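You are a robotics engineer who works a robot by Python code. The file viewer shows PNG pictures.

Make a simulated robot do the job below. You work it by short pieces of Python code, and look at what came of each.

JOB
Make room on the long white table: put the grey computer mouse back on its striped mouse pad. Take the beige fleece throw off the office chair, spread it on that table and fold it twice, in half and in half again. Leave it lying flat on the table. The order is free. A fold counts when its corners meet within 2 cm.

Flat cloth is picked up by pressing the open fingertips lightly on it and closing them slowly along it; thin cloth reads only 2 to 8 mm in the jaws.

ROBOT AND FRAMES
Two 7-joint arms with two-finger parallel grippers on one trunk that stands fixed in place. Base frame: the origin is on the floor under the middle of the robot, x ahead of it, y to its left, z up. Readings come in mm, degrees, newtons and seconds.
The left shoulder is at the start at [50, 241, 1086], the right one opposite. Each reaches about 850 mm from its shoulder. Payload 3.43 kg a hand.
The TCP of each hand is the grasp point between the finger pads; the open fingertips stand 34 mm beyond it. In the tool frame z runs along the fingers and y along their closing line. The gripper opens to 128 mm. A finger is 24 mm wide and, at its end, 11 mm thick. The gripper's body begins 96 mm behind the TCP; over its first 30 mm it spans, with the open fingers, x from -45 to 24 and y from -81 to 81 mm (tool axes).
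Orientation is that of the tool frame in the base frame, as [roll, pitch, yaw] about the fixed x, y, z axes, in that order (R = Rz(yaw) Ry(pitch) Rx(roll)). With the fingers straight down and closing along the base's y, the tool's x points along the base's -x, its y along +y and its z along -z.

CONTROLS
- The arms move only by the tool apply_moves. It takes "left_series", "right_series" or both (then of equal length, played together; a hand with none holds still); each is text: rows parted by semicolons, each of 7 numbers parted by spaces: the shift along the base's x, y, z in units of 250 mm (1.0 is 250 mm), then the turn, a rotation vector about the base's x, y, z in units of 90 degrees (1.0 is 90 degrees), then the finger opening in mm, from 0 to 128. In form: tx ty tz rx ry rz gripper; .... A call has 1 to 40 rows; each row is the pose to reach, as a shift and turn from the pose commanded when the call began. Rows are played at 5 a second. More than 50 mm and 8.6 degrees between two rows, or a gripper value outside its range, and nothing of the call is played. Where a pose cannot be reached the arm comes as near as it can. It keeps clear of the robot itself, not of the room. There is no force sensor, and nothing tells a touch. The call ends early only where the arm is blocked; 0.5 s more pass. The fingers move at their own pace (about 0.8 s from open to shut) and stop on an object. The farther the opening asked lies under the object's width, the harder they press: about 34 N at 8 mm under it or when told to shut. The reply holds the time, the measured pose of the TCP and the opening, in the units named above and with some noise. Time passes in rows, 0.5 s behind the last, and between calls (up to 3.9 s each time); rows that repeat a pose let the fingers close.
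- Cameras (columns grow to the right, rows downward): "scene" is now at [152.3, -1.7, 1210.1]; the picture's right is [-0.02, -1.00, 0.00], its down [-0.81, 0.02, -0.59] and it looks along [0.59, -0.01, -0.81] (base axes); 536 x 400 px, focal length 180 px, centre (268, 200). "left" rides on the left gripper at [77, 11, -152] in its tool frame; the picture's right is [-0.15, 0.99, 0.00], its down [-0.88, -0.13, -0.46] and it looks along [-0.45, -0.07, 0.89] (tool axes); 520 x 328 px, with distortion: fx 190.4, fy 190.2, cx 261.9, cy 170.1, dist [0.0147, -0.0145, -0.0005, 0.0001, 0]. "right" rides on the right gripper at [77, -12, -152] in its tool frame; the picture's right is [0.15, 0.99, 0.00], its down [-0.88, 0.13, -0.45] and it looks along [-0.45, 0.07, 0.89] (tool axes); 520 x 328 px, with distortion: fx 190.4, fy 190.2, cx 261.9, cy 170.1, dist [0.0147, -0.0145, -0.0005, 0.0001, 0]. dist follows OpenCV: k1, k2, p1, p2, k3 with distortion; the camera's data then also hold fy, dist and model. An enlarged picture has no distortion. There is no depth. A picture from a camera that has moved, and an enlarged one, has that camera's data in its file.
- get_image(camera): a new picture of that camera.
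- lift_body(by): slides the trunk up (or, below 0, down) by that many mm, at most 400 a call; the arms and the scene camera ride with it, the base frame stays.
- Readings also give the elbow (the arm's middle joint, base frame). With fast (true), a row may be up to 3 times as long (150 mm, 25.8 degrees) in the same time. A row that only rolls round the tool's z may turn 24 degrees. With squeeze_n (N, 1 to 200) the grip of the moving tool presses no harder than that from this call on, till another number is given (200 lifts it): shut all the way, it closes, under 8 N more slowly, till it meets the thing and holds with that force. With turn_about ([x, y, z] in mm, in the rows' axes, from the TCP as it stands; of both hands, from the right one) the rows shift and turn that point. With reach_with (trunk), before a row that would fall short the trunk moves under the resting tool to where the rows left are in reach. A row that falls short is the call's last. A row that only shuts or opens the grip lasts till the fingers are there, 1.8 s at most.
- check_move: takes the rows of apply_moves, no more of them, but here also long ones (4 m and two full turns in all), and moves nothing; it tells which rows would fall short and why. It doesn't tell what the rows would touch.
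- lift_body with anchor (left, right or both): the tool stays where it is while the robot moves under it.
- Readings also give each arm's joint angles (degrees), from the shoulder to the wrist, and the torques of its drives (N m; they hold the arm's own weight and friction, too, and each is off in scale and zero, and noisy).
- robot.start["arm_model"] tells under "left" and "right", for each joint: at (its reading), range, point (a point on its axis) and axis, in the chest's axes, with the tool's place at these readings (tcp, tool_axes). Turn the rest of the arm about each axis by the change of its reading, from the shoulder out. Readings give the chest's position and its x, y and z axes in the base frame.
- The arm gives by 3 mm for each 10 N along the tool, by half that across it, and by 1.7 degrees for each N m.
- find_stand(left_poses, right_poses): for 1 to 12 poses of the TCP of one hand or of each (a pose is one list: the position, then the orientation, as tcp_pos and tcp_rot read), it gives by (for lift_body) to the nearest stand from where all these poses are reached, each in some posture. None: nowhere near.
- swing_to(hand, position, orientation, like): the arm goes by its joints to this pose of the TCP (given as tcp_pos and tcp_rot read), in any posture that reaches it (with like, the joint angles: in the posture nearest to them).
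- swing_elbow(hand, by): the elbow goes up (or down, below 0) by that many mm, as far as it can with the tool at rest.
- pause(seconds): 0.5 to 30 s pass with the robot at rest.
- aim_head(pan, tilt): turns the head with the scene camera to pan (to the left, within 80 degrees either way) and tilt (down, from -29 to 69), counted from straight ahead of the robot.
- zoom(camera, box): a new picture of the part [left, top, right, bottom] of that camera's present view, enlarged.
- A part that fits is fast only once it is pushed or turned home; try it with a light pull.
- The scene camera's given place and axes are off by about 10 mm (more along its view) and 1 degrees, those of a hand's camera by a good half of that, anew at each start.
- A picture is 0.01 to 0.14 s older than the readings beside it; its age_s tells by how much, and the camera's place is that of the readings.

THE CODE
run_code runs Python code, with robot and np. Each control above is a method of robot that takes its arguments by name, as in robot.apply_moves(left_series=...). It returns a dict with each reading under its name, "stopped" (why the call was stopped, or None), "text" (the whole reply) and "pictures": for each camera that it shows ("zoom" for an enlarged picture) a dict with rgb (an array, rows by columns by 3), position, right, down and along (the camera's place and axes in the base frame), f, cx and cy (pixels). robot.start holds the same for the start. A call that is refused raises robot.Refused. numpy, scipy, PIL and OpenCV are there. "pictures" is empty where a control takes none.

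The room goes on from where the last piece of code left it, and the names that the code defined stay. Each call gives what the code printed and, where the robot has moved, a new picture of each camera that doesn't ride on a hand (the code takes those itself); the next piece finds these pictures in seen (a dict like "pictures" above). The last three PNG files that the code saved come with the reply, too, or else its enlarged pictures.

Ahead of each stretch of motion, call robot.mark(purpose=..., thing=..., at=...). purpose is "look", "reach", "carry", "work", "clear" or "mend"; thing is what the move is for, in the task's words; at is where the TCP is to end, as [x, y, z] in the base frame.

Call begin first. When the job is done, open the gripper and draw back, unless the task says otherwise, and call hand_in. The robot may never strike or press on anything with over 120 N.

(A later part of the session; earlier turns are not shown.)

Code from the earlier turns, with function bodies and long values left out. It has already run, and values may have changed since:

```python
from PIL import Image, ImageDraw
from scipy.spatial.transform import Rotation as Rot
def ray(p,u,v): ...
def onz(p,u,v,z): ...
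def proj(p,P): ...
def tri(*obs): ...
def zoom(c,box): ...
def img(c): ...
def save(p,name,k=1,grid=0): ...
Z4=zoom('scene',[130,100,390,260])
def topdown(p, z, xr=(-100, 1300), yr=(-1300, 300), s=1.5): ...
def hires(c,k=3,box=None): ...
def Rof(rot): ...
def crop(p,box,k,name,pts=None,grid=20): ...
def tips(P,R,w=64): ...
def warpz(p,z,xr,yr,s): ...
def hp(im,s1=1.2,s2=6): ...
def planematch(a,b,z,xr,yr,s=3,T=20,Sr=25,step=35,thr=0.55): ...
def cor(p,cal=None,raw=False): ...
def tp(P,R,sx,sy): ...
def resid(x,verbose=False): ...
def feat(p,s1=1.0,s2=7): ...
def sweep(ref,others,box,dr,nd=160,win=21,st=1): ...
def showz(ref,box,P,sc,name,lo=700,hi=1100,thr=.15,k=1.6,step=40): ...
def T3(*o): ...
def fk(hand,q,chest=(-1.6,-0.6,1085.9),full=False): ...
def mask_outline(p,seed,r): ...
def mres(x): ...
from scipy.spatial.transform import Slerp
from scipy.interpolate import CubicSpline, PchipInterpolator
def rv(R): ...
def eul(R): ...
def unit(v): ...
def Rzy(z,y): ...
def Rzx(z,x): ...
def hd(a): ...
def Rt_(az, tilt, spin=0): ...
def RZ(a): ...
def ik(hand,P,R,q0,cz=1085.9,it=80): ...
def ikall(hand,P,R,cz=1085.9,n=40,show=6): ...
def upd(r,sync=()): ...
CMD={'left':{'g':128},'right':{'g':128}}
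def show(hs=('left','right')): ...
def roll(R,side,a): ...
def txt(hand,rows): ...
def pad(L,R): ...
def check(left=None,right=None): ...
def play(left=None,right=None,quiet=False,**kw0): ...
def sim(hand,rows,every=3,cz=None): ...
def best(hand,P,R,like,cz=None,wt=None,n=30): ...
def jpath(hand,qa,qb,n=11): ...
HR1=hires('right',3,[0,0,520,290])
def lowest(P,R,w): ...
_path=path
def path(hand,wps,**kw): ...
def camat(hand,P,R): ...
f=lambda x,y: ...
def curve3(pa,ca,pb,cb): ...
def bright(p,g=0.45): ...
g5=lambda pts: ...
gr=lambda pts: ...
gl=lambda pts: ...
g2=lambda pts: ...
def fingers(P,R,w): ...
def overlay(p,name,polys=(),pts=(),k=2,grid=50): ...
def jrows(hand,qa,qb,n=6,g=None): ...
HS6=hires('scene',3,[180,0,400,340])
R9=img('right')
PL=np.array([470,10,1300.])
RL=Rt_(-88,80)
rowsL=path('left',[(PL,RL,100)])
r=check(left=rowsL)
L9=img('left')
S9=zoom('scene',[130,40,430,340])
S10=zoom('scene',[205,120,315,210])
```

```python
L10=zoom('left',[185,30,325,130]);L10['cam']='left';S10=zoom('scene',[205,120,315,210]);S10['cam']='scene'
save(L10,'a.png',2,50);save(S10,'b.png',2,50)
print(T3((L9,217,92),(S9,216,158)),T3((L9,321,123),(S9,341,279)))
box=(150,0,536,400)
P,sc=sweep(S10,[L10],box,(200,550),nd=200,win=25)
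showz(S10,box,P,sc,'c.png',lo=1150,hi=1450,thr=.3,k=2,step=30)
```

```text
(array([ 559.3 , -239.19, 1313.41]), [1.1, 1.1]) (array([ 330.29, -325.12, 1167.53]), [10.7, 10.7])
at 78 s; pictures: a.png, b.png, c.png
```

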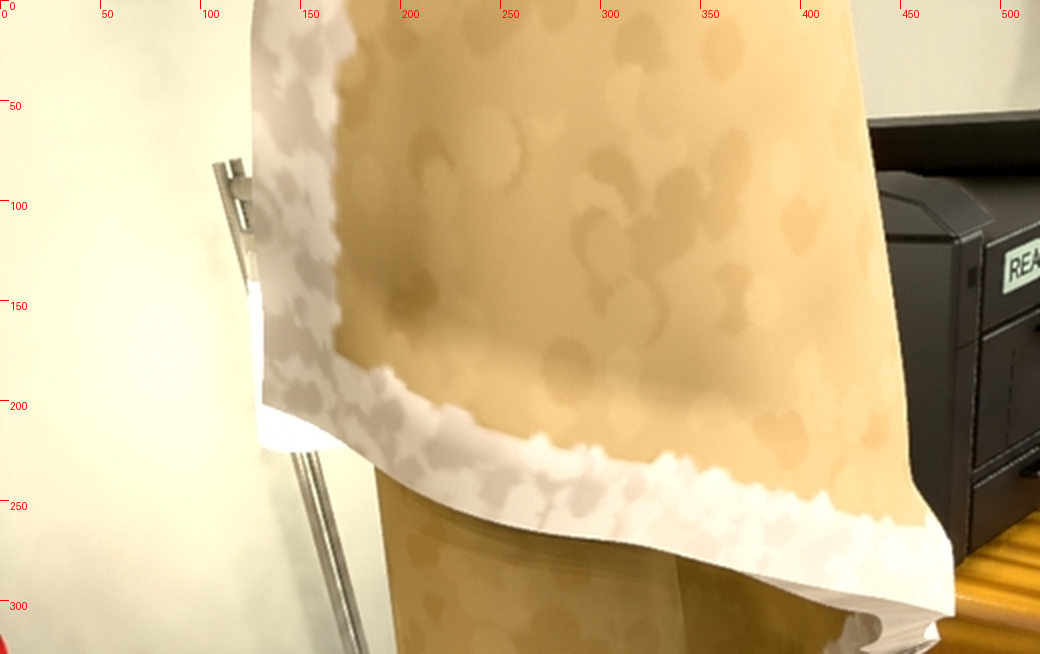

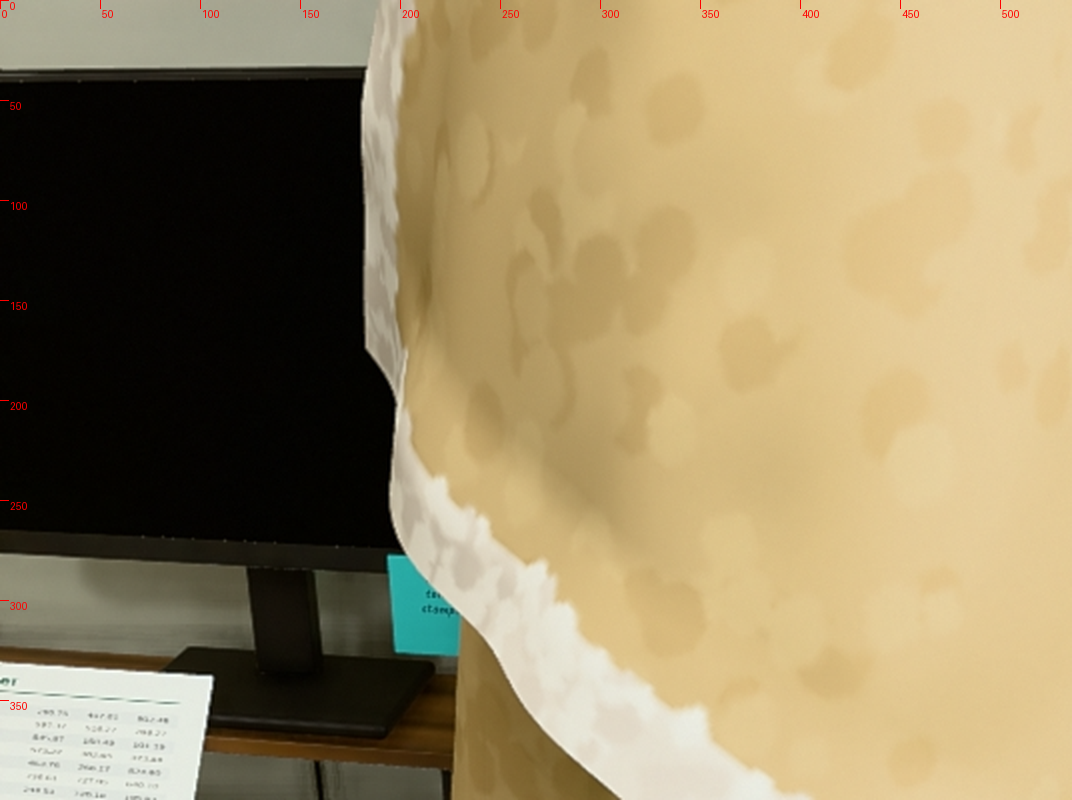

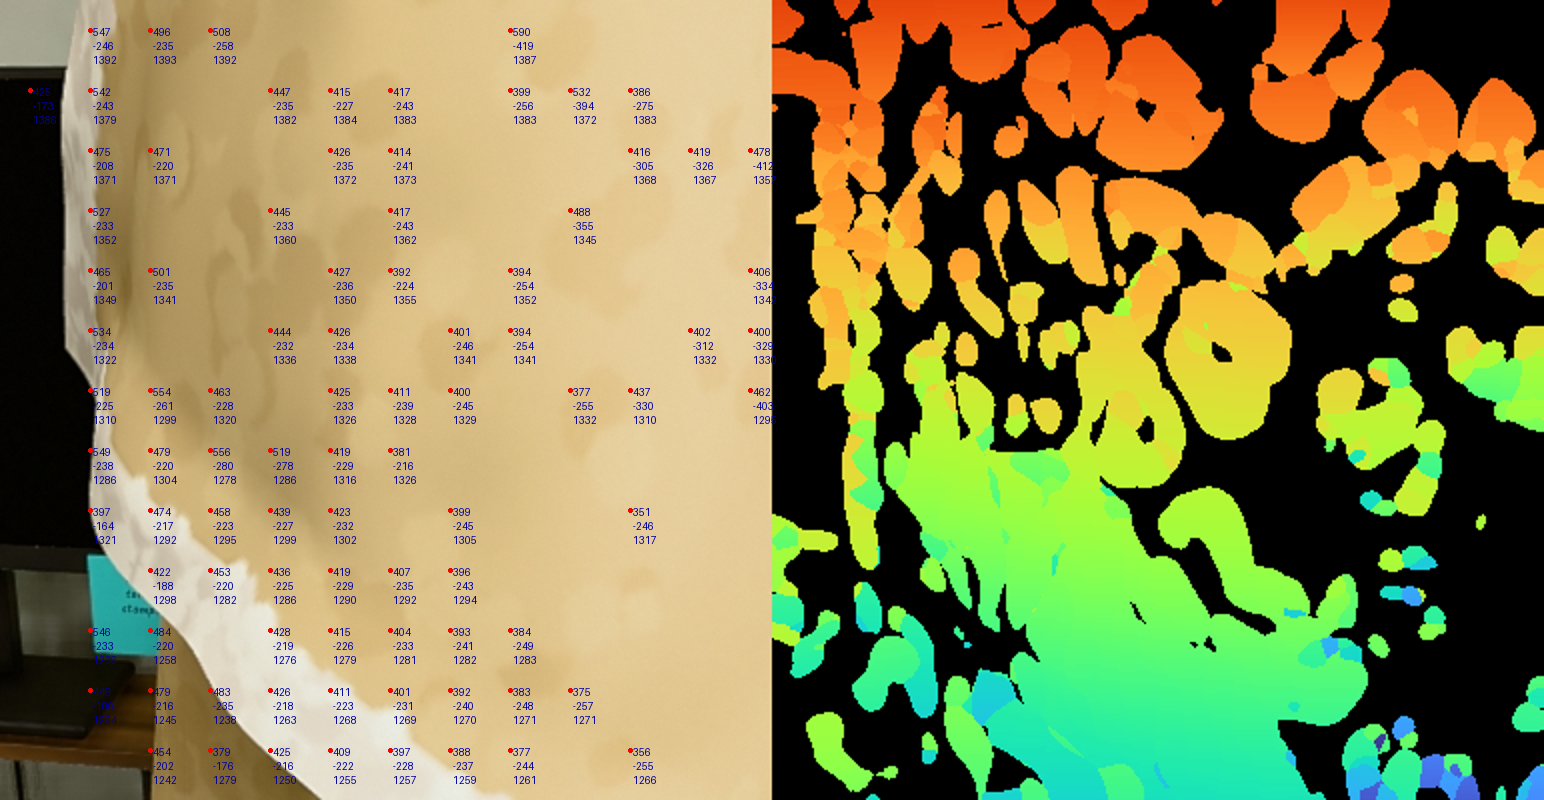

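```python
def smooth(hand,wps,n,start=None):
    # minimum-jerk timing over n rows
    dense=_path(hand,wps,n=400,ease=False,start=start)
    s0=start or (CMD[hand]['P'],CMD[hand]['R'],CMD[hand]['g']);dense=[s0]+dense
    t=np.arange(1,n+1)/n;s=t-np.sin(2*np.pi*t)/(2*np.pi)*0.85
    rows=[dense[int(round(x*400))] for x in s];g0=s0[2];gl=rows[-1][2];out=[]
    for P,R,g in rows:
        if abs(g-gl)<4 and abs(gl-g0)>0.01: g0=gl
        elif abs(g-g0)>=4: g0=g
        out.append((P,R,round(g0,1)))
    return out
def steps(hand,rows):
    W=[(CMD[hand]['P'],CMD[hand]['R'])]+[x[:2] for x in rows]
    return round(max(np.linalg.norm(a[0]-b[0]) for a,b in zip(W,W[1:])),1),round(max(np.degrees(np.linalg.norm(rv(a[1]@b[1].T))) for a,b in zip(W,W[1:])),1)
PH2=np.array([440,-250,1815.]);RH2=Rt_(53,122,180)
rowsR=smooth('right',[(PH2,RH2,0)],17)
PL=np.array([530,5,1240.]);RL=Rt_(-128,116)
rowsL=smooth('left',[(PL,RL,70)],17)
print(steps('right',rowsR),steps('left',rowsL));sim('right',rowsR,4);sim('left',rowsL,4)
r=check(left=rowsL,right=rowsR)
if 'every row' in r['text']:
    robot.mark(purpose="reach",thing="beige fleece throw (second corner)",at=[430,-125,1315])
    play(left=rowsL,right=rowsR)
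```

```text
(np.float64(6.7), np.float64(6.4)) (np.float64(9.3), np.float64(5.9))
0 [ 450. -309. 1820.] [ 169.   40. -110.   73.   56.  -41.   55.] 0.1 0.0 [ 104. -427. 1468.]
4 [ 448. -300. 1819.] [ 167.   43. -108.   73.   66.  -34.   49.] 0.0 0.0 [ 107. -438. 1459.]
8 [ 444. -277. 1817.] [158.  47. -96.  67. 105. -26.  15.] 0.1 0.0 [ 135. -453. 1436.]
12 [ 441. -256. 1816.] [143.  44. -73.  57. 132. -35. -14.] 0.0 0.0 [ 187. -443. 1417.]
16 [ 440. -250. 1815.] [140.  42. -68.  53. 138. -39. -20.] 0.0 0.0 [ 200. -435. 1415.]
0 [ 471.   10. 1299.] [105.  48. -90.  98. -15.  42. -63.] 0.0 0.0 [ 262.  458. 1283.]
4 [ 480.    9. 1290.] [ 97.  45. -85.  91.  -9.  50. -72.] 0.0 0.0 [ 281.  444. 1255.]
8 [ 503.    7. 1267.] [ 84.  30. -79.  66.   1.  74. -84.] 0.0 0.0 [ 325.  380. 1200.]
12 [ 524.    5. 1246.] [ 80.   8. -76.  27.   7. 105. -86.] 0.0 0.0 [ 355.  263. 1177.]
14 [ 528.    5. 1242.] [ 80.  -1. -67.  11.   0. 115. -84.] 4.1 0.6 [ 355.  217. 1179.]
15 [ 529.    5. 1241.] [ 80.  -1. -66.  12.   0. 115. -83.] 6.4 0.9 [ 354.  218. 1177.]
16 [ 530.    5. 1240.] [ 79.  -1. -66.  12.   0. 115. -83.] 7.7 1.1 [ 354.  218. 1176.]
check 17 : left hand would fall short: row 16, 17 (row 16: joint 6 at its end (1 is at the shoulder); short by 3.0 mm and 1.0 degrees; the last pose is in reach with the trunk moved by -100.0 mm; with reach_with the robot looks for a place from which the rows are in reach)
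at 78 s; pictures: scene
```

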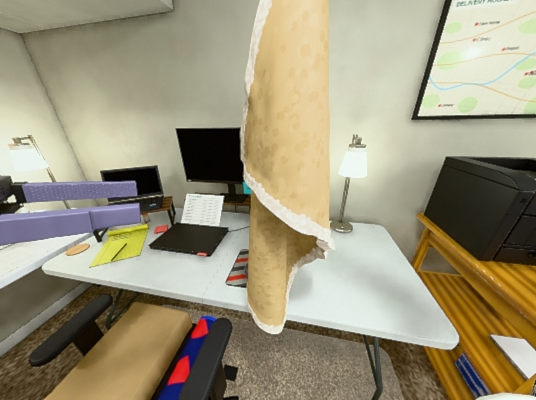

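```python
PH2=np.array([425,-255,1815.]);RH2=Rt_(60,122,180)
rowsR=smooth('right',[(PH2,RH2,0)],17)
PL=np.array([475,0,1250.]);RL=Rt_(-116,114)
rowsL=smooth('left',[(PL,RL,70)],17)
print(steps('right',rowsR),steps('left',rowsL))
r=check(left=rowsL,right=rowsR)
if 'every row' in r['text']:
    robot.mark(purpose="reach",thing="beige fleece throw (second corner)",at=[415,-135,1315])
    play(left=rowsL,right=rowsR)
    for i in range(3):
        a=img('left');save(a,'abc'[i]+'.png',1.5)
```

```text
(np.float64(6.7), np.float64(7.1)) (np.float64(5.6), np.float64(4.8))
check 17 : every row is in reach
!! right off by [-1.4 -1.5  2.2] 0.4
left [ 474.1   -0.7 1252.1] [  0.2 -65.9  64.1] w 70.0 q [ 72.  28. -72.  70.   6.  76. -93.] el [ 323.  369. 1147.]
right [ 423.6 -256.5 1817.2] [ 0.4 58.2 60. ] w 7.5 q [133.  39. -50.  49. 130. -49. -18.] el [ 222. -422. 1408.]
chest 1225.6 t 81.6
at 82 s; pictures: scene, a.png, b.png, c.png
```

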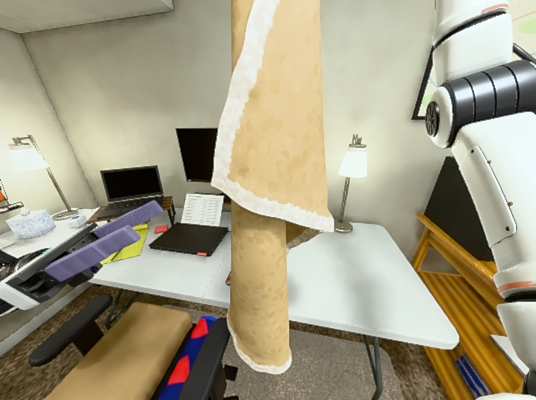

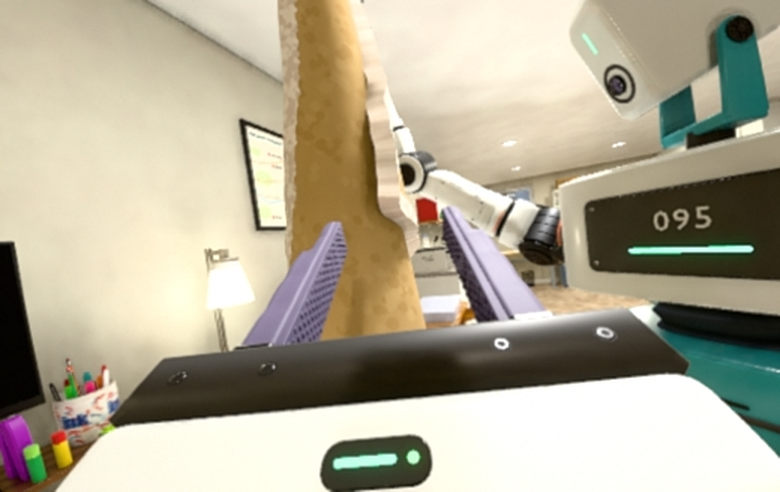

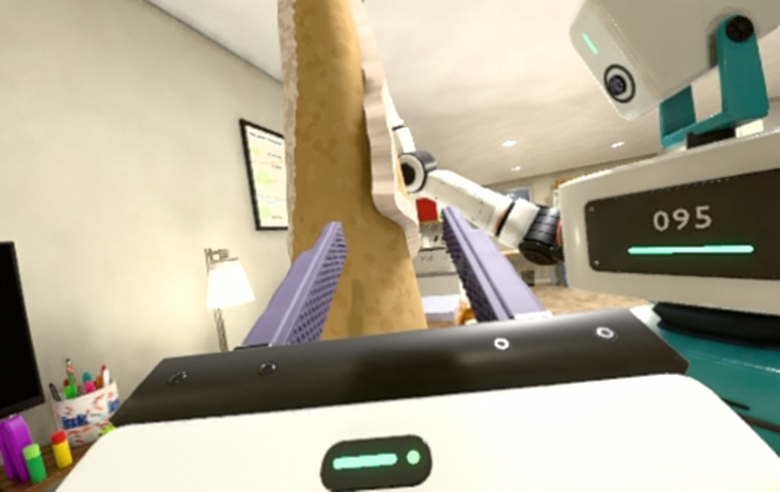

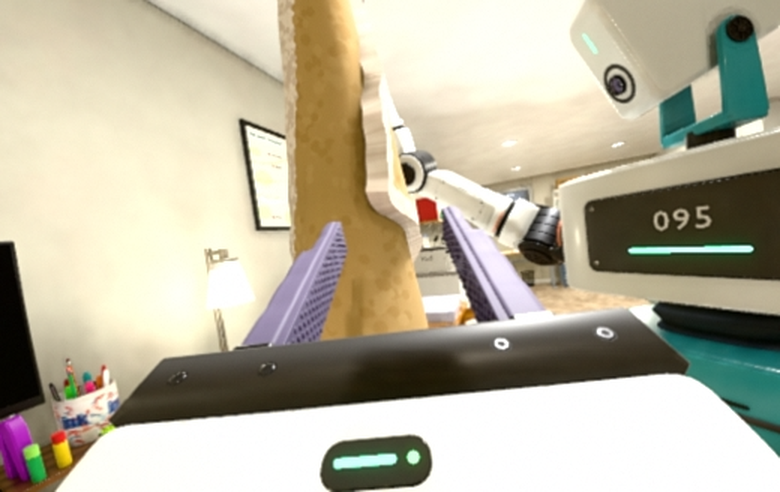

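```python
ims=[]
for i in range(2):
    L10=zoom('left',[200,90,320,190]);L10['cam']='left';S10=zoom('scene',[180,130,320,235]);S10['cam']='scene'
    save(L10,'t.png',1.4,50);a=np.array(Image.open('t.png'));save(S10,'t.png',1.4,50);b=np.array(Image.open('t.png'))
    h=max(a.shape[0],b.shape[0]);a=np.pad(a,((0,h-a.shape[0]),(0,0),(0,0)));ims.append(np.hstack([a,b]))
Image.fromarray(np.vstack(ims)).save('a.png')
```

```text
at 87 s; pictures: t.png, a.png
```

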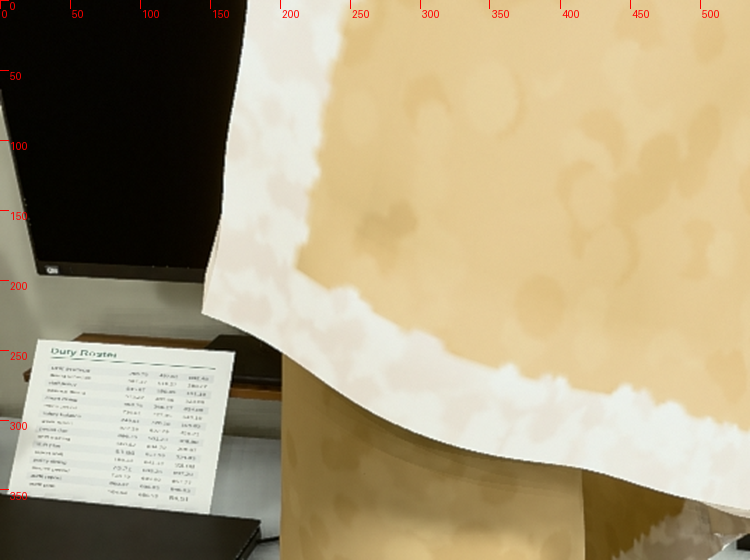

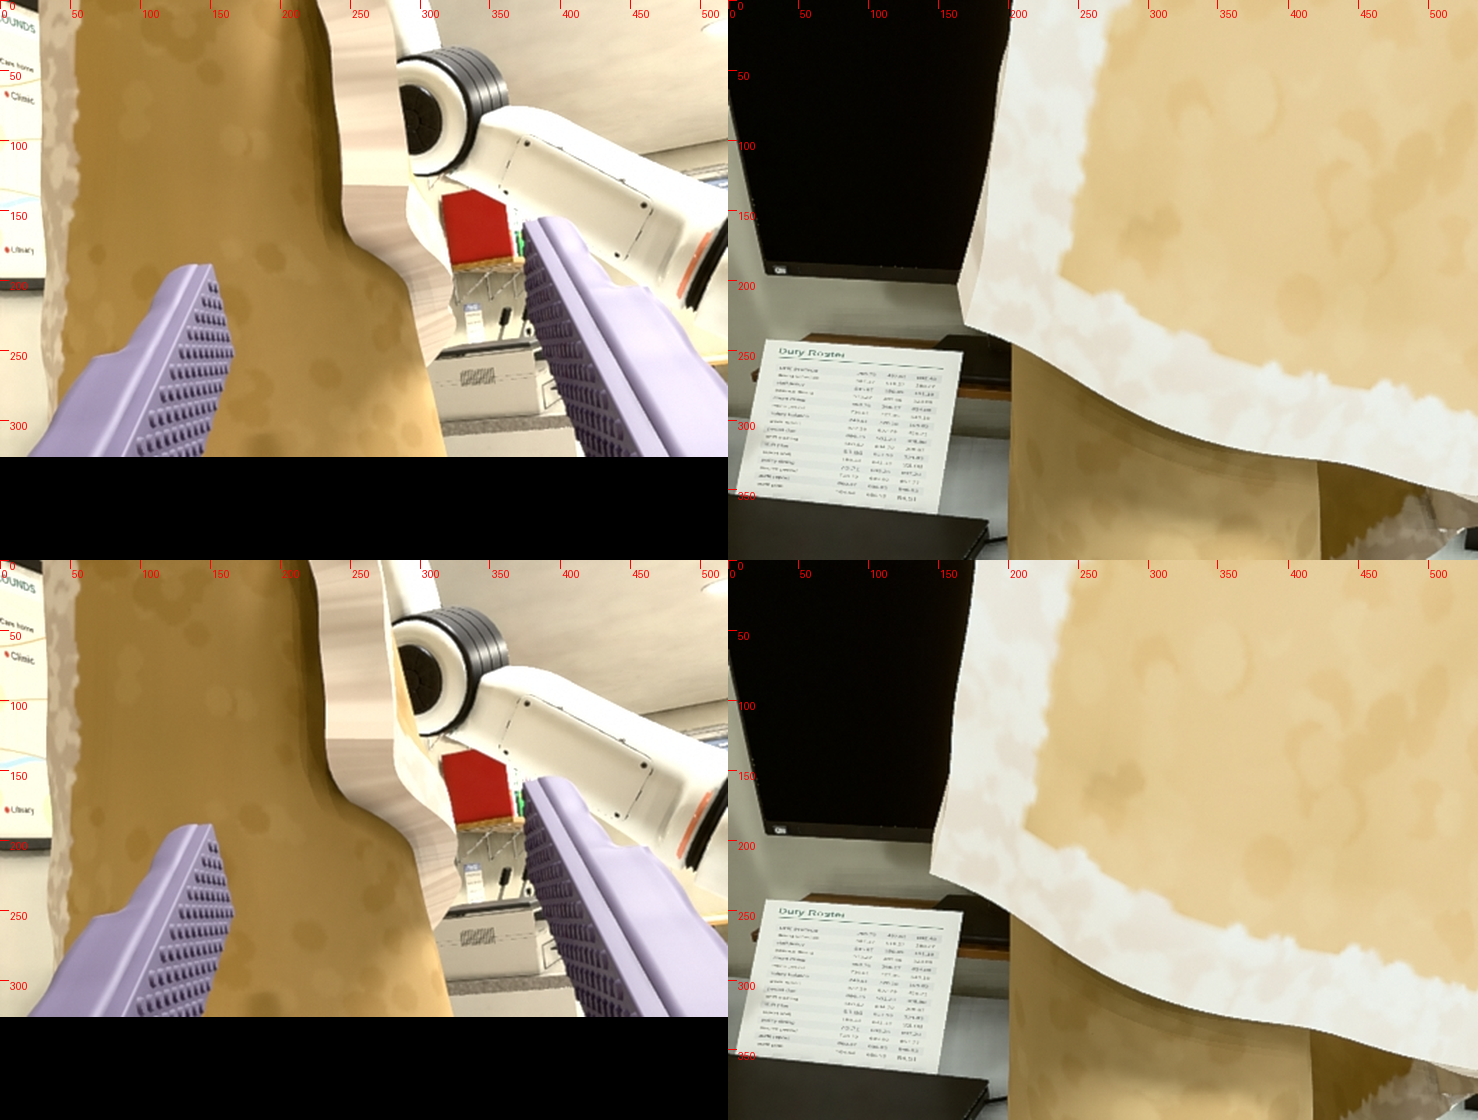

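```python
Co=T3((L10,281,127.5),(S10,144,223));print(Co)
q=cor(L10);dep=(Co[0]-q['position'])@q['along'];print(dep,48*dep/q['f'])
Ci=Co[0]-q['right']*24*dep/q['f'];print('mid',Ci)
curve3(S10,[(200,252),(250,289),(300,314),(350,328)],L10,[(281,128),(283,150),(300,168),(320,185),(328,200)])
curve3(S10,[(160,150),(162,100),(170,50)],L10,[(281,128),(281,100),(278,60),(274,30),(270,0)])
```

```text
(array([ 407.93, -126.44, 1307.97]), [0.7, 0.7])
311.0407268700032 23.91854355937224
mid [ 418.9  -130.94 1309.52]
(200, 252) [[398.0, -144.0, 1296.0]]
(250, 289) [[379.0, -156.0, 1283.0]]
(300, 314) [[365.0, -169.0, 1274.0]]
(350, 328) []
(160, 150) [[401.0, -134.0, 1338.0]]
(162, 100) [[400.0, -137.0, 1356.0]]
(170, 50) [[398.0, -141.0, 1373.0]]
at 87 s; pictures: none, as the robot has not moved
```

```python
RC=Rt_(-122,115);tipC=np.array([396,-159,1328.]);PC=tipC-34*RC[:,2]
rows=path('left',[(PC-45*RC[:,2],RC,70),(PC,RC,70)],v=30)
r=check(left=rows)
if 'every row' in r['text']:
    play(left=rows+[(PC,RC,0)]*3)
    L10=zoom('left',[180,70,340,200]);save(L10,'a.png',1.5);S10=zoom('scene',[160,120,320,240]);save(S10,'b.png',1.5)
```

```text
check 7 : every row is in reach
left [ 411.2 -133.7 1315.1] [  0.2 -65.2  57.9] w 8.1 q [ 78.  12. -72.  74.   7.  62. -91.] el [ 355.  288. 1165.]
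chest 1227.0 t 91.4
at 92 s; pictures: scene, a.png, b.png
```

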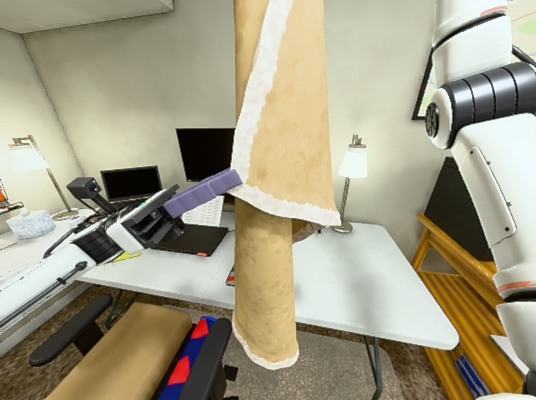

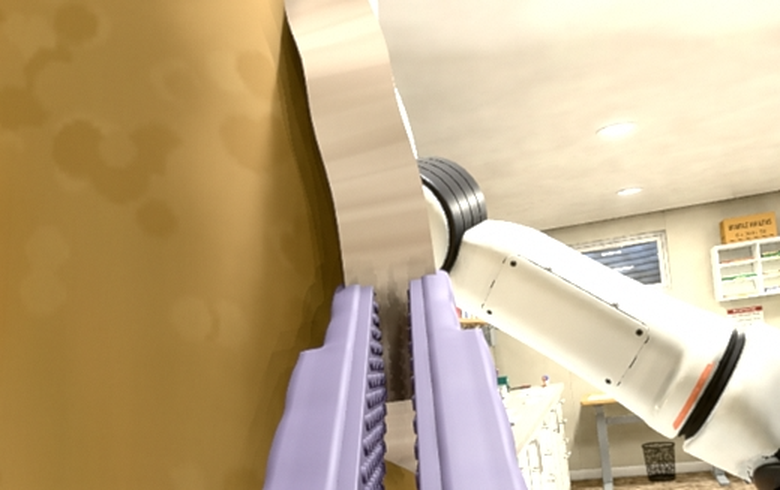

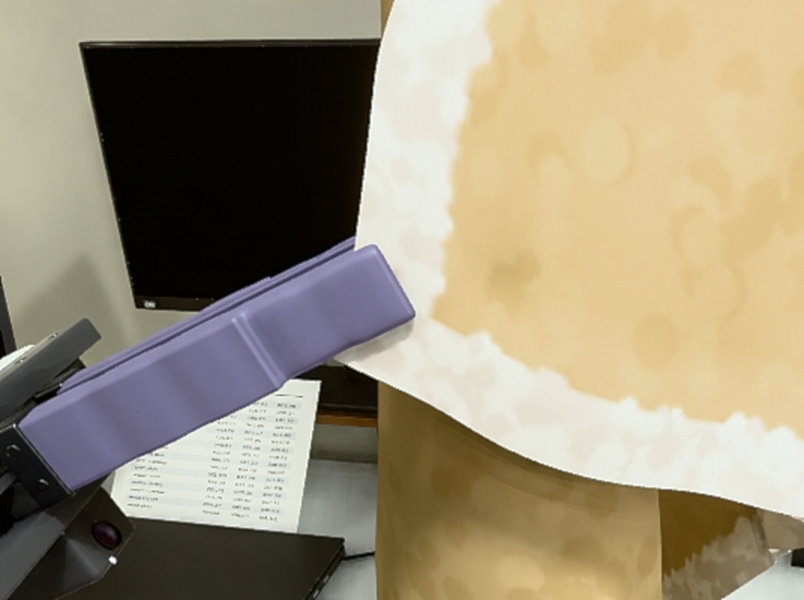

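```python
O_=np.array([0,0,0.]);EU=hd(-135);ED=hd(-45);V0=583.
def TB(u,d,z): return EU*u+ED*(d+V0)+np.array([0,0,z])
def ud(P): P=np.asarray(P,float);return np.stack([P@EU,P@ED-V0,P[...,2]],-1)
c0=T3((Z4,443,47),(S9,451,233));print(c0,ud(c0[0]))
zc=c0[0][2]
for uv in((375,128),(407,133),(427,106),(400,99),(320,125)): print(uv,np.round(ud(onz(cor(L9),*uv,zc))))
print('table edge',[np.round(ud(onz(cor(HR1),u,v,738))).tolist() for u,v in((1220,640),(1330,400),(1430,200),(1380,95),(1170,0))])
print('pad',ud([608,-338.7,740]),ud([767,-495.7,740]))
print(ud(CMD['left']['P']),ud(CMD['right']['P']))
def tip(h,row): return row[0]+34*row[1][:,2]
def gripR(row): return row[0]
def gripL(row): return row[0]+25*row[1][:,2]
wR=[(TB(-40,-110,1600),Rt_(35,110,180),0),(TB(170,-10,1400),Rt_(-10,92,180),0),(TB(340,165,1170),Rt_(-52,74,180),0)]
wL=[(TB(-200,-170,1170),Rt_(-95,92),0),(TB(-190,-70,1100),Rt_(-68,80),0),(TB(-170,55,1150),Rt_(-50,70),0)]
rowsR=smooth('right',wR,32);rowsL=smooth('left',wL,32)
print(steps('right',rowsR),steps('left',rowsL))
print([int(np.linalg.norm(gripR(a)-gripL(b))) for a,b in zip(rowsR,rowsL)])
sim('right',rowsR,3);sim('left',rowsL,3);r=check(left=rowsL,right=rowsR)
```

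```text
(array([  458.43, -1350.55,   840.45]), [0.2, 0.2]) [630.83 696.15 840.45]
(375, 128) [698. -39. 840.]
(407, 133) [ 713. -191.  840.]
(427, 106) [1130. -183.  840.]
(400, 99) [1203.   -9.  840.]
(320, 125) [592. 251. 840.]
table edge [[144.0, 4.0, 738.0], [292.0, 5.0, 738.0], [418.0, 2.0, 738.0], [462.0, 51.0, 738.0], [466.0, 180.0, 738.0]]
pad [-190.42   86.42  740.  ] [-191.84  309.86  740.  ]
[-197.61 -197.49 1313.63] [-120.21 -102.17 1815.  ]
(np.float64(50.4), np.float64(7.8)) (np.float64(24.2), np.float64(5.2))
[500, 498, 495, 490, 484, 478, 470, 459, 448, 435, 422, 411, 407, 411, 423, 438, 453, 463, 468, 473, 475, 478, 482, 487, 493, 498, 502, 506, 510, 512, 514, 516]
0 [ 424. -255. 1811.] [132.  40. -49.  52. 130. -48. -18.] 0.1 0.0 [ 224. -429. 1402.]
3 [ 418. -256. 1790.] [130.  45. -51.  61. 128. -44. -13.] 0.0 0.0 [ 216. -451. 1384.]
6 [ 406. -262. 1743.] [128.  56. -55.  78. 123. -39.  -4.] 0.0 0.0 [ 189. -489. 1351.]
9 [ 382. -283. 1660.] [129.  73. -61. 100. 114. -36.  10.] 0.0 0.0 [ 125. -534. 1300.]
12 [ 344. -336. 1554.] [131.  94. -62. 121. 100. -45.  24.] 0.0 0.0 [  38. -552. 1230.]
15 [ 299. -445. 1463.] [133. 114. -59. 128.  98. -60.  19.] 0.0 0.0 [ -40. -531. 1158.]
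18 [ 285. -559. 1369.] [130. 130. -67. 131.  85. -61.  14.] 0.0 0.0 [ -98. -491. 1113.]
21 [ 285. -650. 1283.] [128. 136. -80. 128.  64. -55.  20.] 0.0 0.0 [-120. -471. 1102.]
24 [ 287. -715. 1221.] [128. 135. -91. 123.  47. -54.  28.] 0.0 0.0 [-114. -473. 1099.]
27 [ 288. -750. 1188.] [129. 134. -98. 118.  38. -54.  33.] 0.0 0.0 [-104. -480. 1098.]
30 [ 288. -766. 1173.] [ 130.  133. -101.  115.   34.  -54.   35.] 0.0 0.0 [ -98. -483. 1098.]
31 [ 288. -769. 1170.] [ 130.  132. -101.  115.   33.  -54.   36.] 0.0 0.0 [ -97. -484. 1098.]
0 [ 412. -133. 1311.] [ 77.  13. -73.  73.   6.  62. -91.] 0.0 0.0 [ 349.  289. 1166.]
3 [ 412. -133. 1300.] [ 77.  14. -73.  75.   6.  60. -92.] 0.0 0.0 [ 347.  297. 1163.]
6 [ 414. -134. 1277.] [ 76.  17. -75.  79.   4.  56. -93.] 0.0 0.0 [ 343.  313. 1159.]
9 [ 418. -137. 1236.] [ 75.  21. -78.  86.   0.  47. -95.] 0.0 0.0 [ 336.  335. 1156.]
12 [ 428. -146. 1188.] [ 76.  25. -83.  93.  -4.  33. -95.] 0.0 0.0 [ 330.  354. 1161.]
15 [ 448. -167. 1140.] [ 78.  25. -89.  99.  -8.  12. -94.] 0.0 0.0 [ 332.  351. 1166.]
18 [ 485. -213. 1103.] [ 82.  15. -96.  95.  -6.  -9. -91.] 0.0 0.0 [ 350.  300. 1180.]
21 [ 523. -263. 1107.] [  92.    1. -104.   85.    7.  -21.  -88.] 0.0 0.0 [ 359.  226. 1233.]
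24 [ 550. -301. 1128.] [ 101.  -11. -110.   72.   23.  -23.  -87.] 0.0 0.0 [ 344.  162. 1280.]
27 [ 564. -321. 1142.] [ 107.  -18. -115.   63.   36.  -21.  -89.] 0.0 0.0 [ 327.  126. 1303.]
30 [ 570. -329. 1149.] [ 109.  -22. -118.   59.   44.  -19.  -92.] 0.0 0.0 [ 316.  108. 1311.]
31 [ 571. -331. 1150.] [ 110.  -23. -118.   58.   45.  -19.  -92.] 0.0 0.0 [ 314.  104. 1313.]
check 32 : every row is in reach
at 94 s; pictures: scene
```

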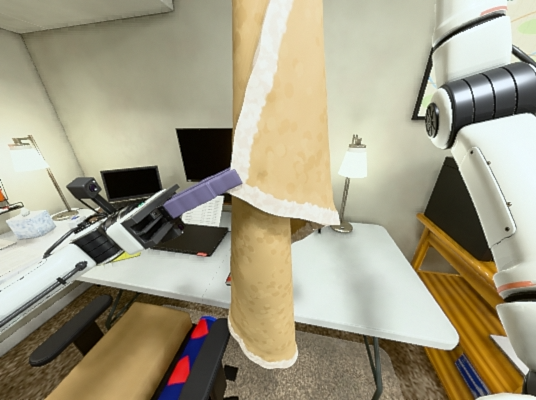

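```python
def pair(wL,wR,n,jerk=0.85):
    # common timing: waypoints with equal indices are reached together
    def curve(hand,w):
        W=[(CMD[hand]['P'],CMD[hand]['R'])]+[(np.array(p,float),R) for p,R in w];return W
    WL,WR=curve('left',wL),curve('right',wR);c=[0]
    for i in range(len(WL)-1):
        c.append(c[-1]+max(max(np.linalg.norm(W[i+1][0]-W[i][0])/45,np.degrees(np.linalg.norm(rv(W[i+1][1]@W[i][1].T)))/8) for W in(WL,WR)))
    t=np.arange(1,n+1)/n;s=np.clip((t-np.sin(2*np.pi*t)/(2*np.pi)*jerk)*c[-1],0,c[-1]);out=[]
    for h,W in(('left',WL),('right',WR)):
        sp=CubicSpline(c,np.array([x[0] for x in W]),bc_type='natural') if len(W)>2 else (lambda t,W=W:W[0][0]+np.outer(t/c[-1],W[1][0]-W[0][0]))
        sl=Slerp(c,Rot.from_matrix(np.array([x[1] for x in W])))
        out.append([(p,R,CMD[h]['g']) for p,R in zip(sp(s),sl(s).as_matrix())])
    return out
wR=[(TB(-90,-95,1590),Rt_(42,102,180)),(TB(80,0,1400),Rt_(10,80,180)),(TB(235,130,1200),Rt_(-25,62,180)),(TB(300,235,1070),Rt_(-48,55,180))]
wL=[(TB(-205,-175,1150),Rt_(-98,94)),(TB(-200,-110,1080),Rt_(-80,80)),(TB(-180,-30,1060),Rt_(-64,72)),(TB(-160,30,1060),Rt_(-56,68))]
rowsL,rowsR=pair(wL,wR,36,.7)
print(steps('right',rowsR),steps('left',rowsL))
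print([int(np.linalg.norm(gripR(a)-gripL(b))) for a,b in zip(rowsR,rowsL)])
dz=np.array([0,0,220])
R3_=path('right',[(TB(300,330,800)+dz,Rt_(-57,55,180),0)],start=rowsR[-1],n=4,ease=False)
L3_=path('left',[(TB(-150,60,790)+dz,Rt_(-56,68),0)],start=rowsL[-1],n=4,ease=False)
sim('right',rowsR+R3_,3);sim('left',rowsL+L3_,3);r=check(left=rowsL+L3_,right=rowsR+R3_)
```

```text
(np.float64(47.5), np.float64(6.4)) (np.float64(20.4), np.float64(4.8))
[500, 498, 496, 493, 490, 487, 483, 478, 472, 466, 460, 452, 445, 438, 432, 428, 427, 428, 430, 432, 435, 439, 443, 447, 452, 457, 461, 465, 470, 473, 477, 480, 483, 486, 488, 491]
0 [ 425. -255. 1806.] [132.  41. -50.  53. 130. -48. -17.] 0.0 0.0 [ 223. -432. 1400.]
3 [ 424. -254. 1775.] [129.  47. -52.  63. 128. -45. -12.] 0.0 0.0 [ 215. -457. 1378.]
6 [ 421. -255. 1724.] [127.  55. -55.  77. 125. -43.  -6.] 0.0 0.0 [ 194. -488. 1349.]
9 [ 416. -263. 1649.] [125.  67. -59.  93. 120. -42.   1.] 0.0 0.0 [ 154. -521. 1313.]
12 [ 403. -299. 1559.] [124.  82. -62. 107. 114. -47.   8.] 0.0 0.0 [  94. -546. 1269.]
15 [ 378. -383. 1470.] [125.  98. -62. 116. 110. -58.  10.] 0.0 0.0 [  21. -551. 1220.]
18 [ 351. -490. 1382.] [123. 113. -64. 118. 104. -67.   4.] 0.0 0.0 [ -43. -535. 1179.]
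21 [ 336. -585. 1291.] [118. 123. -71. 118.  93. -65.   4.] 0.0 0.0 [ -91. -511. 1159.]
24 [ 337. -661. 1210.] [113. 126. -81. 115.  77. -59.  11.] 0.0 0.0 [-104. -505. 1165.]
27 [ 347. -718. 1149.] [111. 123. -91. 109.  64. -53.  23.] 0.0 0.0 [ -91. -514. 1173.]
30 [ 356. -756. 1107.] [111. 118. -99. 102.  55. -50.  33.] 0.0 0.0 [ -70. -525. 1179.]
33 [ 363. -779. 1082.] [ 111.  114. -103.   96.   51.  -49.   39.] 0.0 0.0 [ -52. -533. 1184.]
36 [ 383. -807. 1058.] [ 111.  107. -110.   87.   47.  -46.   47.] 0.0 0.0 [ -18. -543. 1194.]
39 [ 433. -858. 1020.] [ 108.   89. -123.   64.   50.  -35.   61.] 0.1 0.0 [  73. -551. 1224.]
0 [ 413. -133. 1307.] [ 77.  13. -73.  74.   6.  62. -91.] 0.1 0.0 [ 348.  291. 1165.]
3 [ 415. -134. 1282.] [ 76.  15. -74.  77.   4.  59. -93.] 0.1 0.0 [ 345.  304. 1159.]
6 [ 419. -135. 1244.] [ 75.  19. -77.  81.   1.  53. -95.] 0.0 0.0 [ 338.  322. 1151.]
9 [ 426. -138. 1189.] [ 73.  23. -81.  87.  -3.  43. -98.] 0.0 0.0 [ 330.  344. 1144.]
12 [ 439. -148. 1132.] [ 73.  25. -86.  92.  -7.  29. -99.] 0.0 0.0 [ 325.  354. 1142.]
15 [ 458. -170. 1095.] [ 75.  23. -91.  93.  -9.  16. -96.] 0.0 0.0 [ 332.  341. 1151.]
18 [ 480. -199. 1077.] [ 82.  17. -99.  92.  -8.   2. -91.] 0.0 0.0 [ 348.  310. 1180.]
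21 [ 500. -230. 1066.] [  86.    9. -104.   88.   -3.   -9.  -87.] 0.0 0.0 [ 357.  269. 1202.]
24 [ 516. -260. 1060.] [  91.    0. -109.   82.    3.  -16.  -85.] 0.0 0.0 [ 359.  223. 1225.]
27 [ 529. -285. 1059.] [  94.   -7. -112.   76.   10.  -18.  -83.] 0.0 0.0 [ 353.  183. 1241.]
30 [ 538. -303. 1059.] [  96.  -13. -115.   70.   16.  -18.  -83.] 0.0 0.0 [ 346.  154. 1251.]
33 [ 544. -315. 1060.] [  98.  -17. -117.   66.   20.  -18.  -82.] 0.0 0.0 [ 339.  135. 1257.]
36 [ 550. -327. 1048.] [  96.  -20. -119.   60.   21.  -17.  -83.] 0.0 0.0 [ 333.  117. 1247.]
39 [ 561. -349. 1010.] [  77.  -23.  -99.   45.   35.  -17. -127.] 0.1 0.0 [ 318.  101. 1160.]
check 40 : left hand would fall short: row 39, 40 (row 39: the arm would meet the robot's body; short by 17.0 mm and 0.0 degrees; no clear posture reaches the last pose from here; with reach_with the robot looks for a place from which the rows are in reach)
at 94 s; pictures: scene
```

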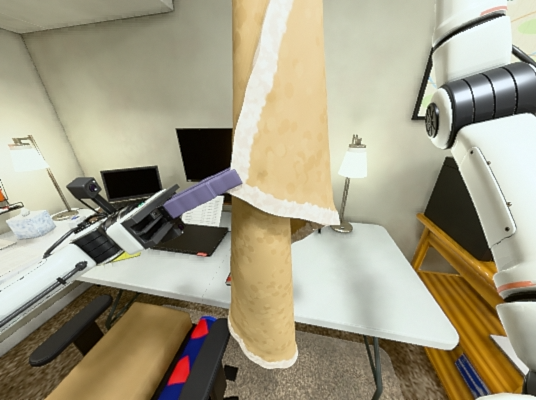

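```python
subL=rowsL[3::4];subR=rowsR[3::4]
for dzz in(220,270):
  for u,d,tl_,az in((-165,40,68,-56),(-175,60,70,-58),(-175,60,78,-58),(-175,80,80,-60)):
    L3_=path('left',[(TB(u,d,785+dzz),Rt_(az,tl_),0)],start=rowsL[-1],n=4,ease=False)
    r=robot.check_move(left_series=txt('left',subL+L3_));print(dzz,u,d,tl_,r['text'][:150])
```

```text
220 -165 40 68 every row is in reach
220 -175 60 70 left hand would fall short: row 12, 13 (row 12: the arm would meet the robot's body; short by 5.0 mm and 0.0 degrees; the last pose is in reach with t
220 -175 60 78 left hand would fall short: row 13 (row 13: the arm would meet the robot's body; short by 15.0 mm and 2.0 degrees; the last pose is in reach with the 
220 -175 80 80 left hand would fall short: row 11, 12, 13 (row 11: the arm would meet the robot's body; short by 7.0 mm and 1.0 degrees; no clear posture reaches the
270 -165 40 68 every row is in reach
270 -175 60 70 left hand would fall short: row 13 (row 13: the arm would meet the robot's body; short by 4.0 mm and 0.0 degrees; the last pose is in reach with the t
270 -175 60 78 every row is in reach
270 -175 80 80 left hand would fall short: row 12, 13 (row 12: the arm would meet the robot's body; short by 13.0 mm and 3.0 degrees; no clear posture reaches the la
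at 94 s; pictures: scene
```

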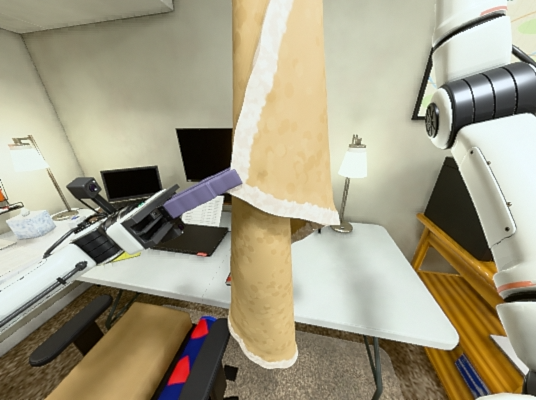

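```python
robot.mark(purpose="carry",thing="beige fleece throw",at=TB(300,330,800).round().tolist())
play(left=rowsL,right=rowsR)
L9=img('left');save(L9,'a.png',1.5);R9=img('right');save(R9,'b.png',1.5)
S9=zoom('scene',[170,130,536,400]);S9['cam']='scene';save(S9,'c.png',2.5,50)
```

```text
!! left off by [-1.7 -1.7  2.1] 0.8
left [ 544.9 -322.  1062.1] [-179.6  -67.9  -57.1] w 7.2 q [  98.  -18. -116.   64.   26.  -18.  -88.] el [ 339.  128. 1254.]
right [ 367.  -789.3 1071.6] [-179.6   55.   132.2] w 7.8 q [ 113.  113. -107.   94.   49.  -50.   41.] el [ -39. -534. 1179.]
chest 1225.6 t 101.9
at 103 s; pictures: scene, a.png, b.png, c.png
```

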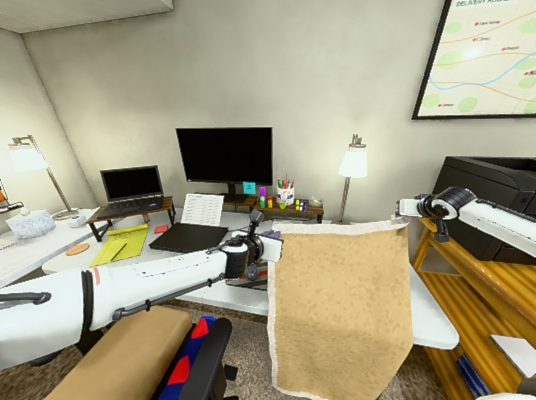

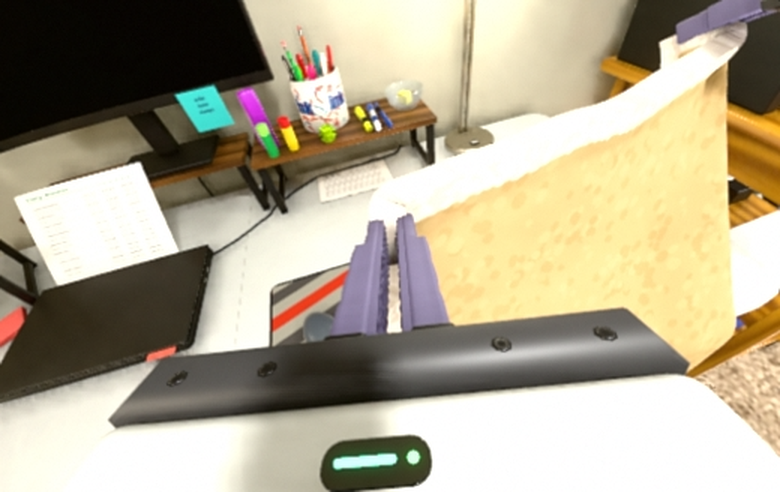

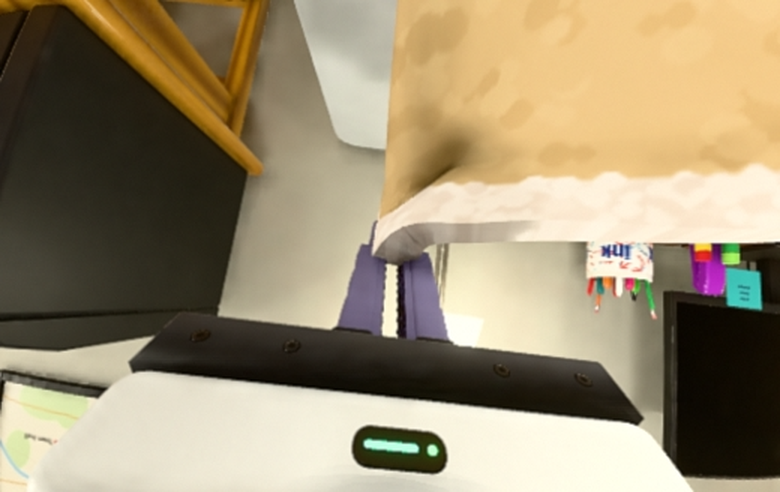

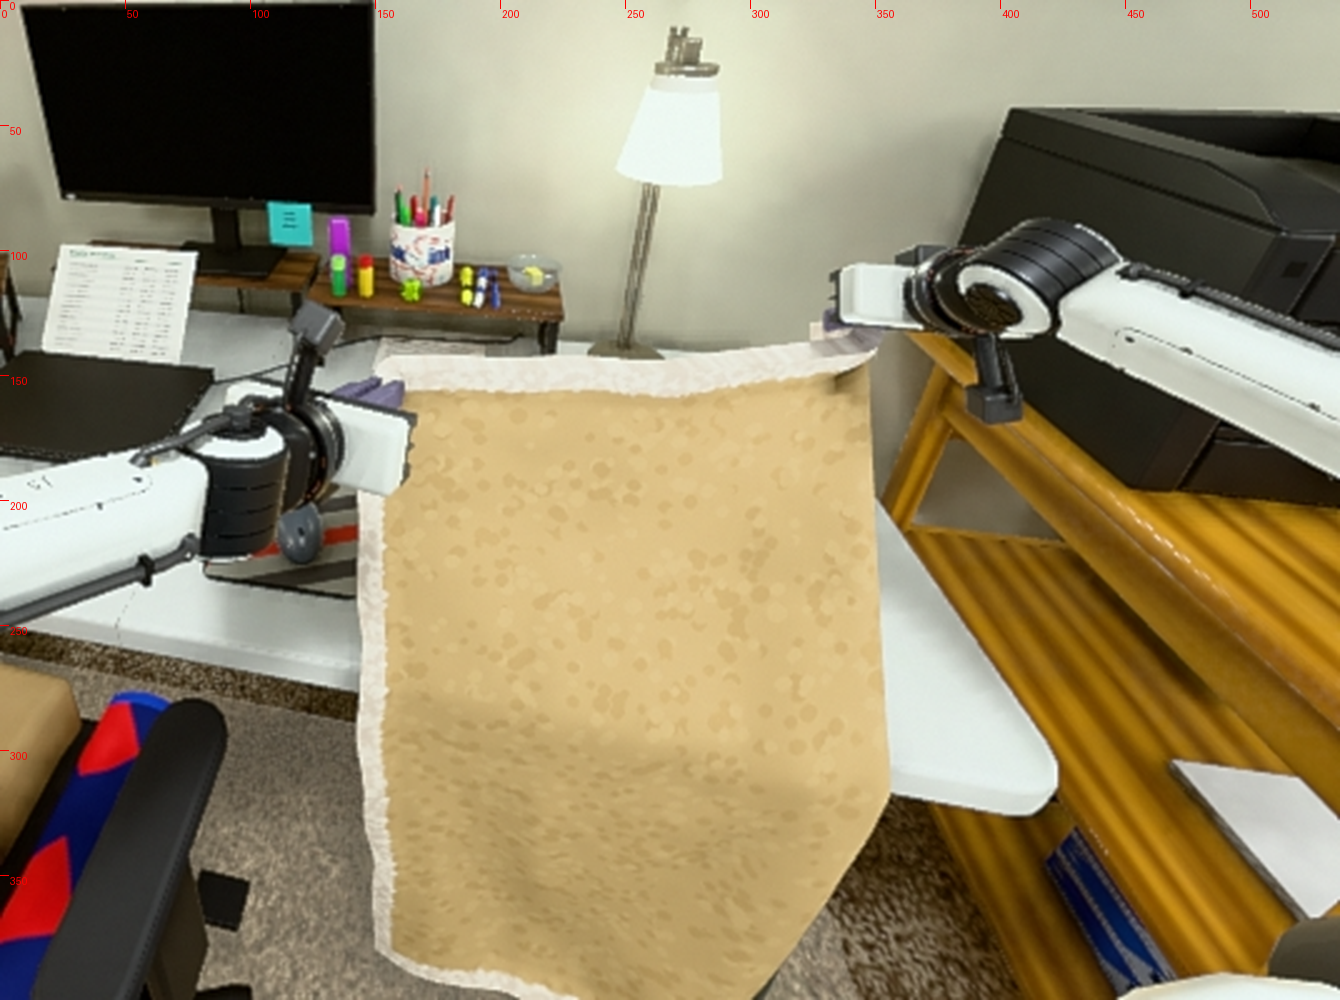

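```python
robot.mark(purpose="look",thing="beige fleece throw",at=CMD['right']['P'].round().tolist())
r=robot.aim_head(pan=-55,tilt=48);upd(r)
HS7=hires('scene',3,[130,40,420,340]);save(HS7,'a.png',1.3,50)
R9=img('right');R9['cam']='right';save(R9,'b.png',2,50)
```

```text
at 105 s; pictures: scene, a.png, b.png
```

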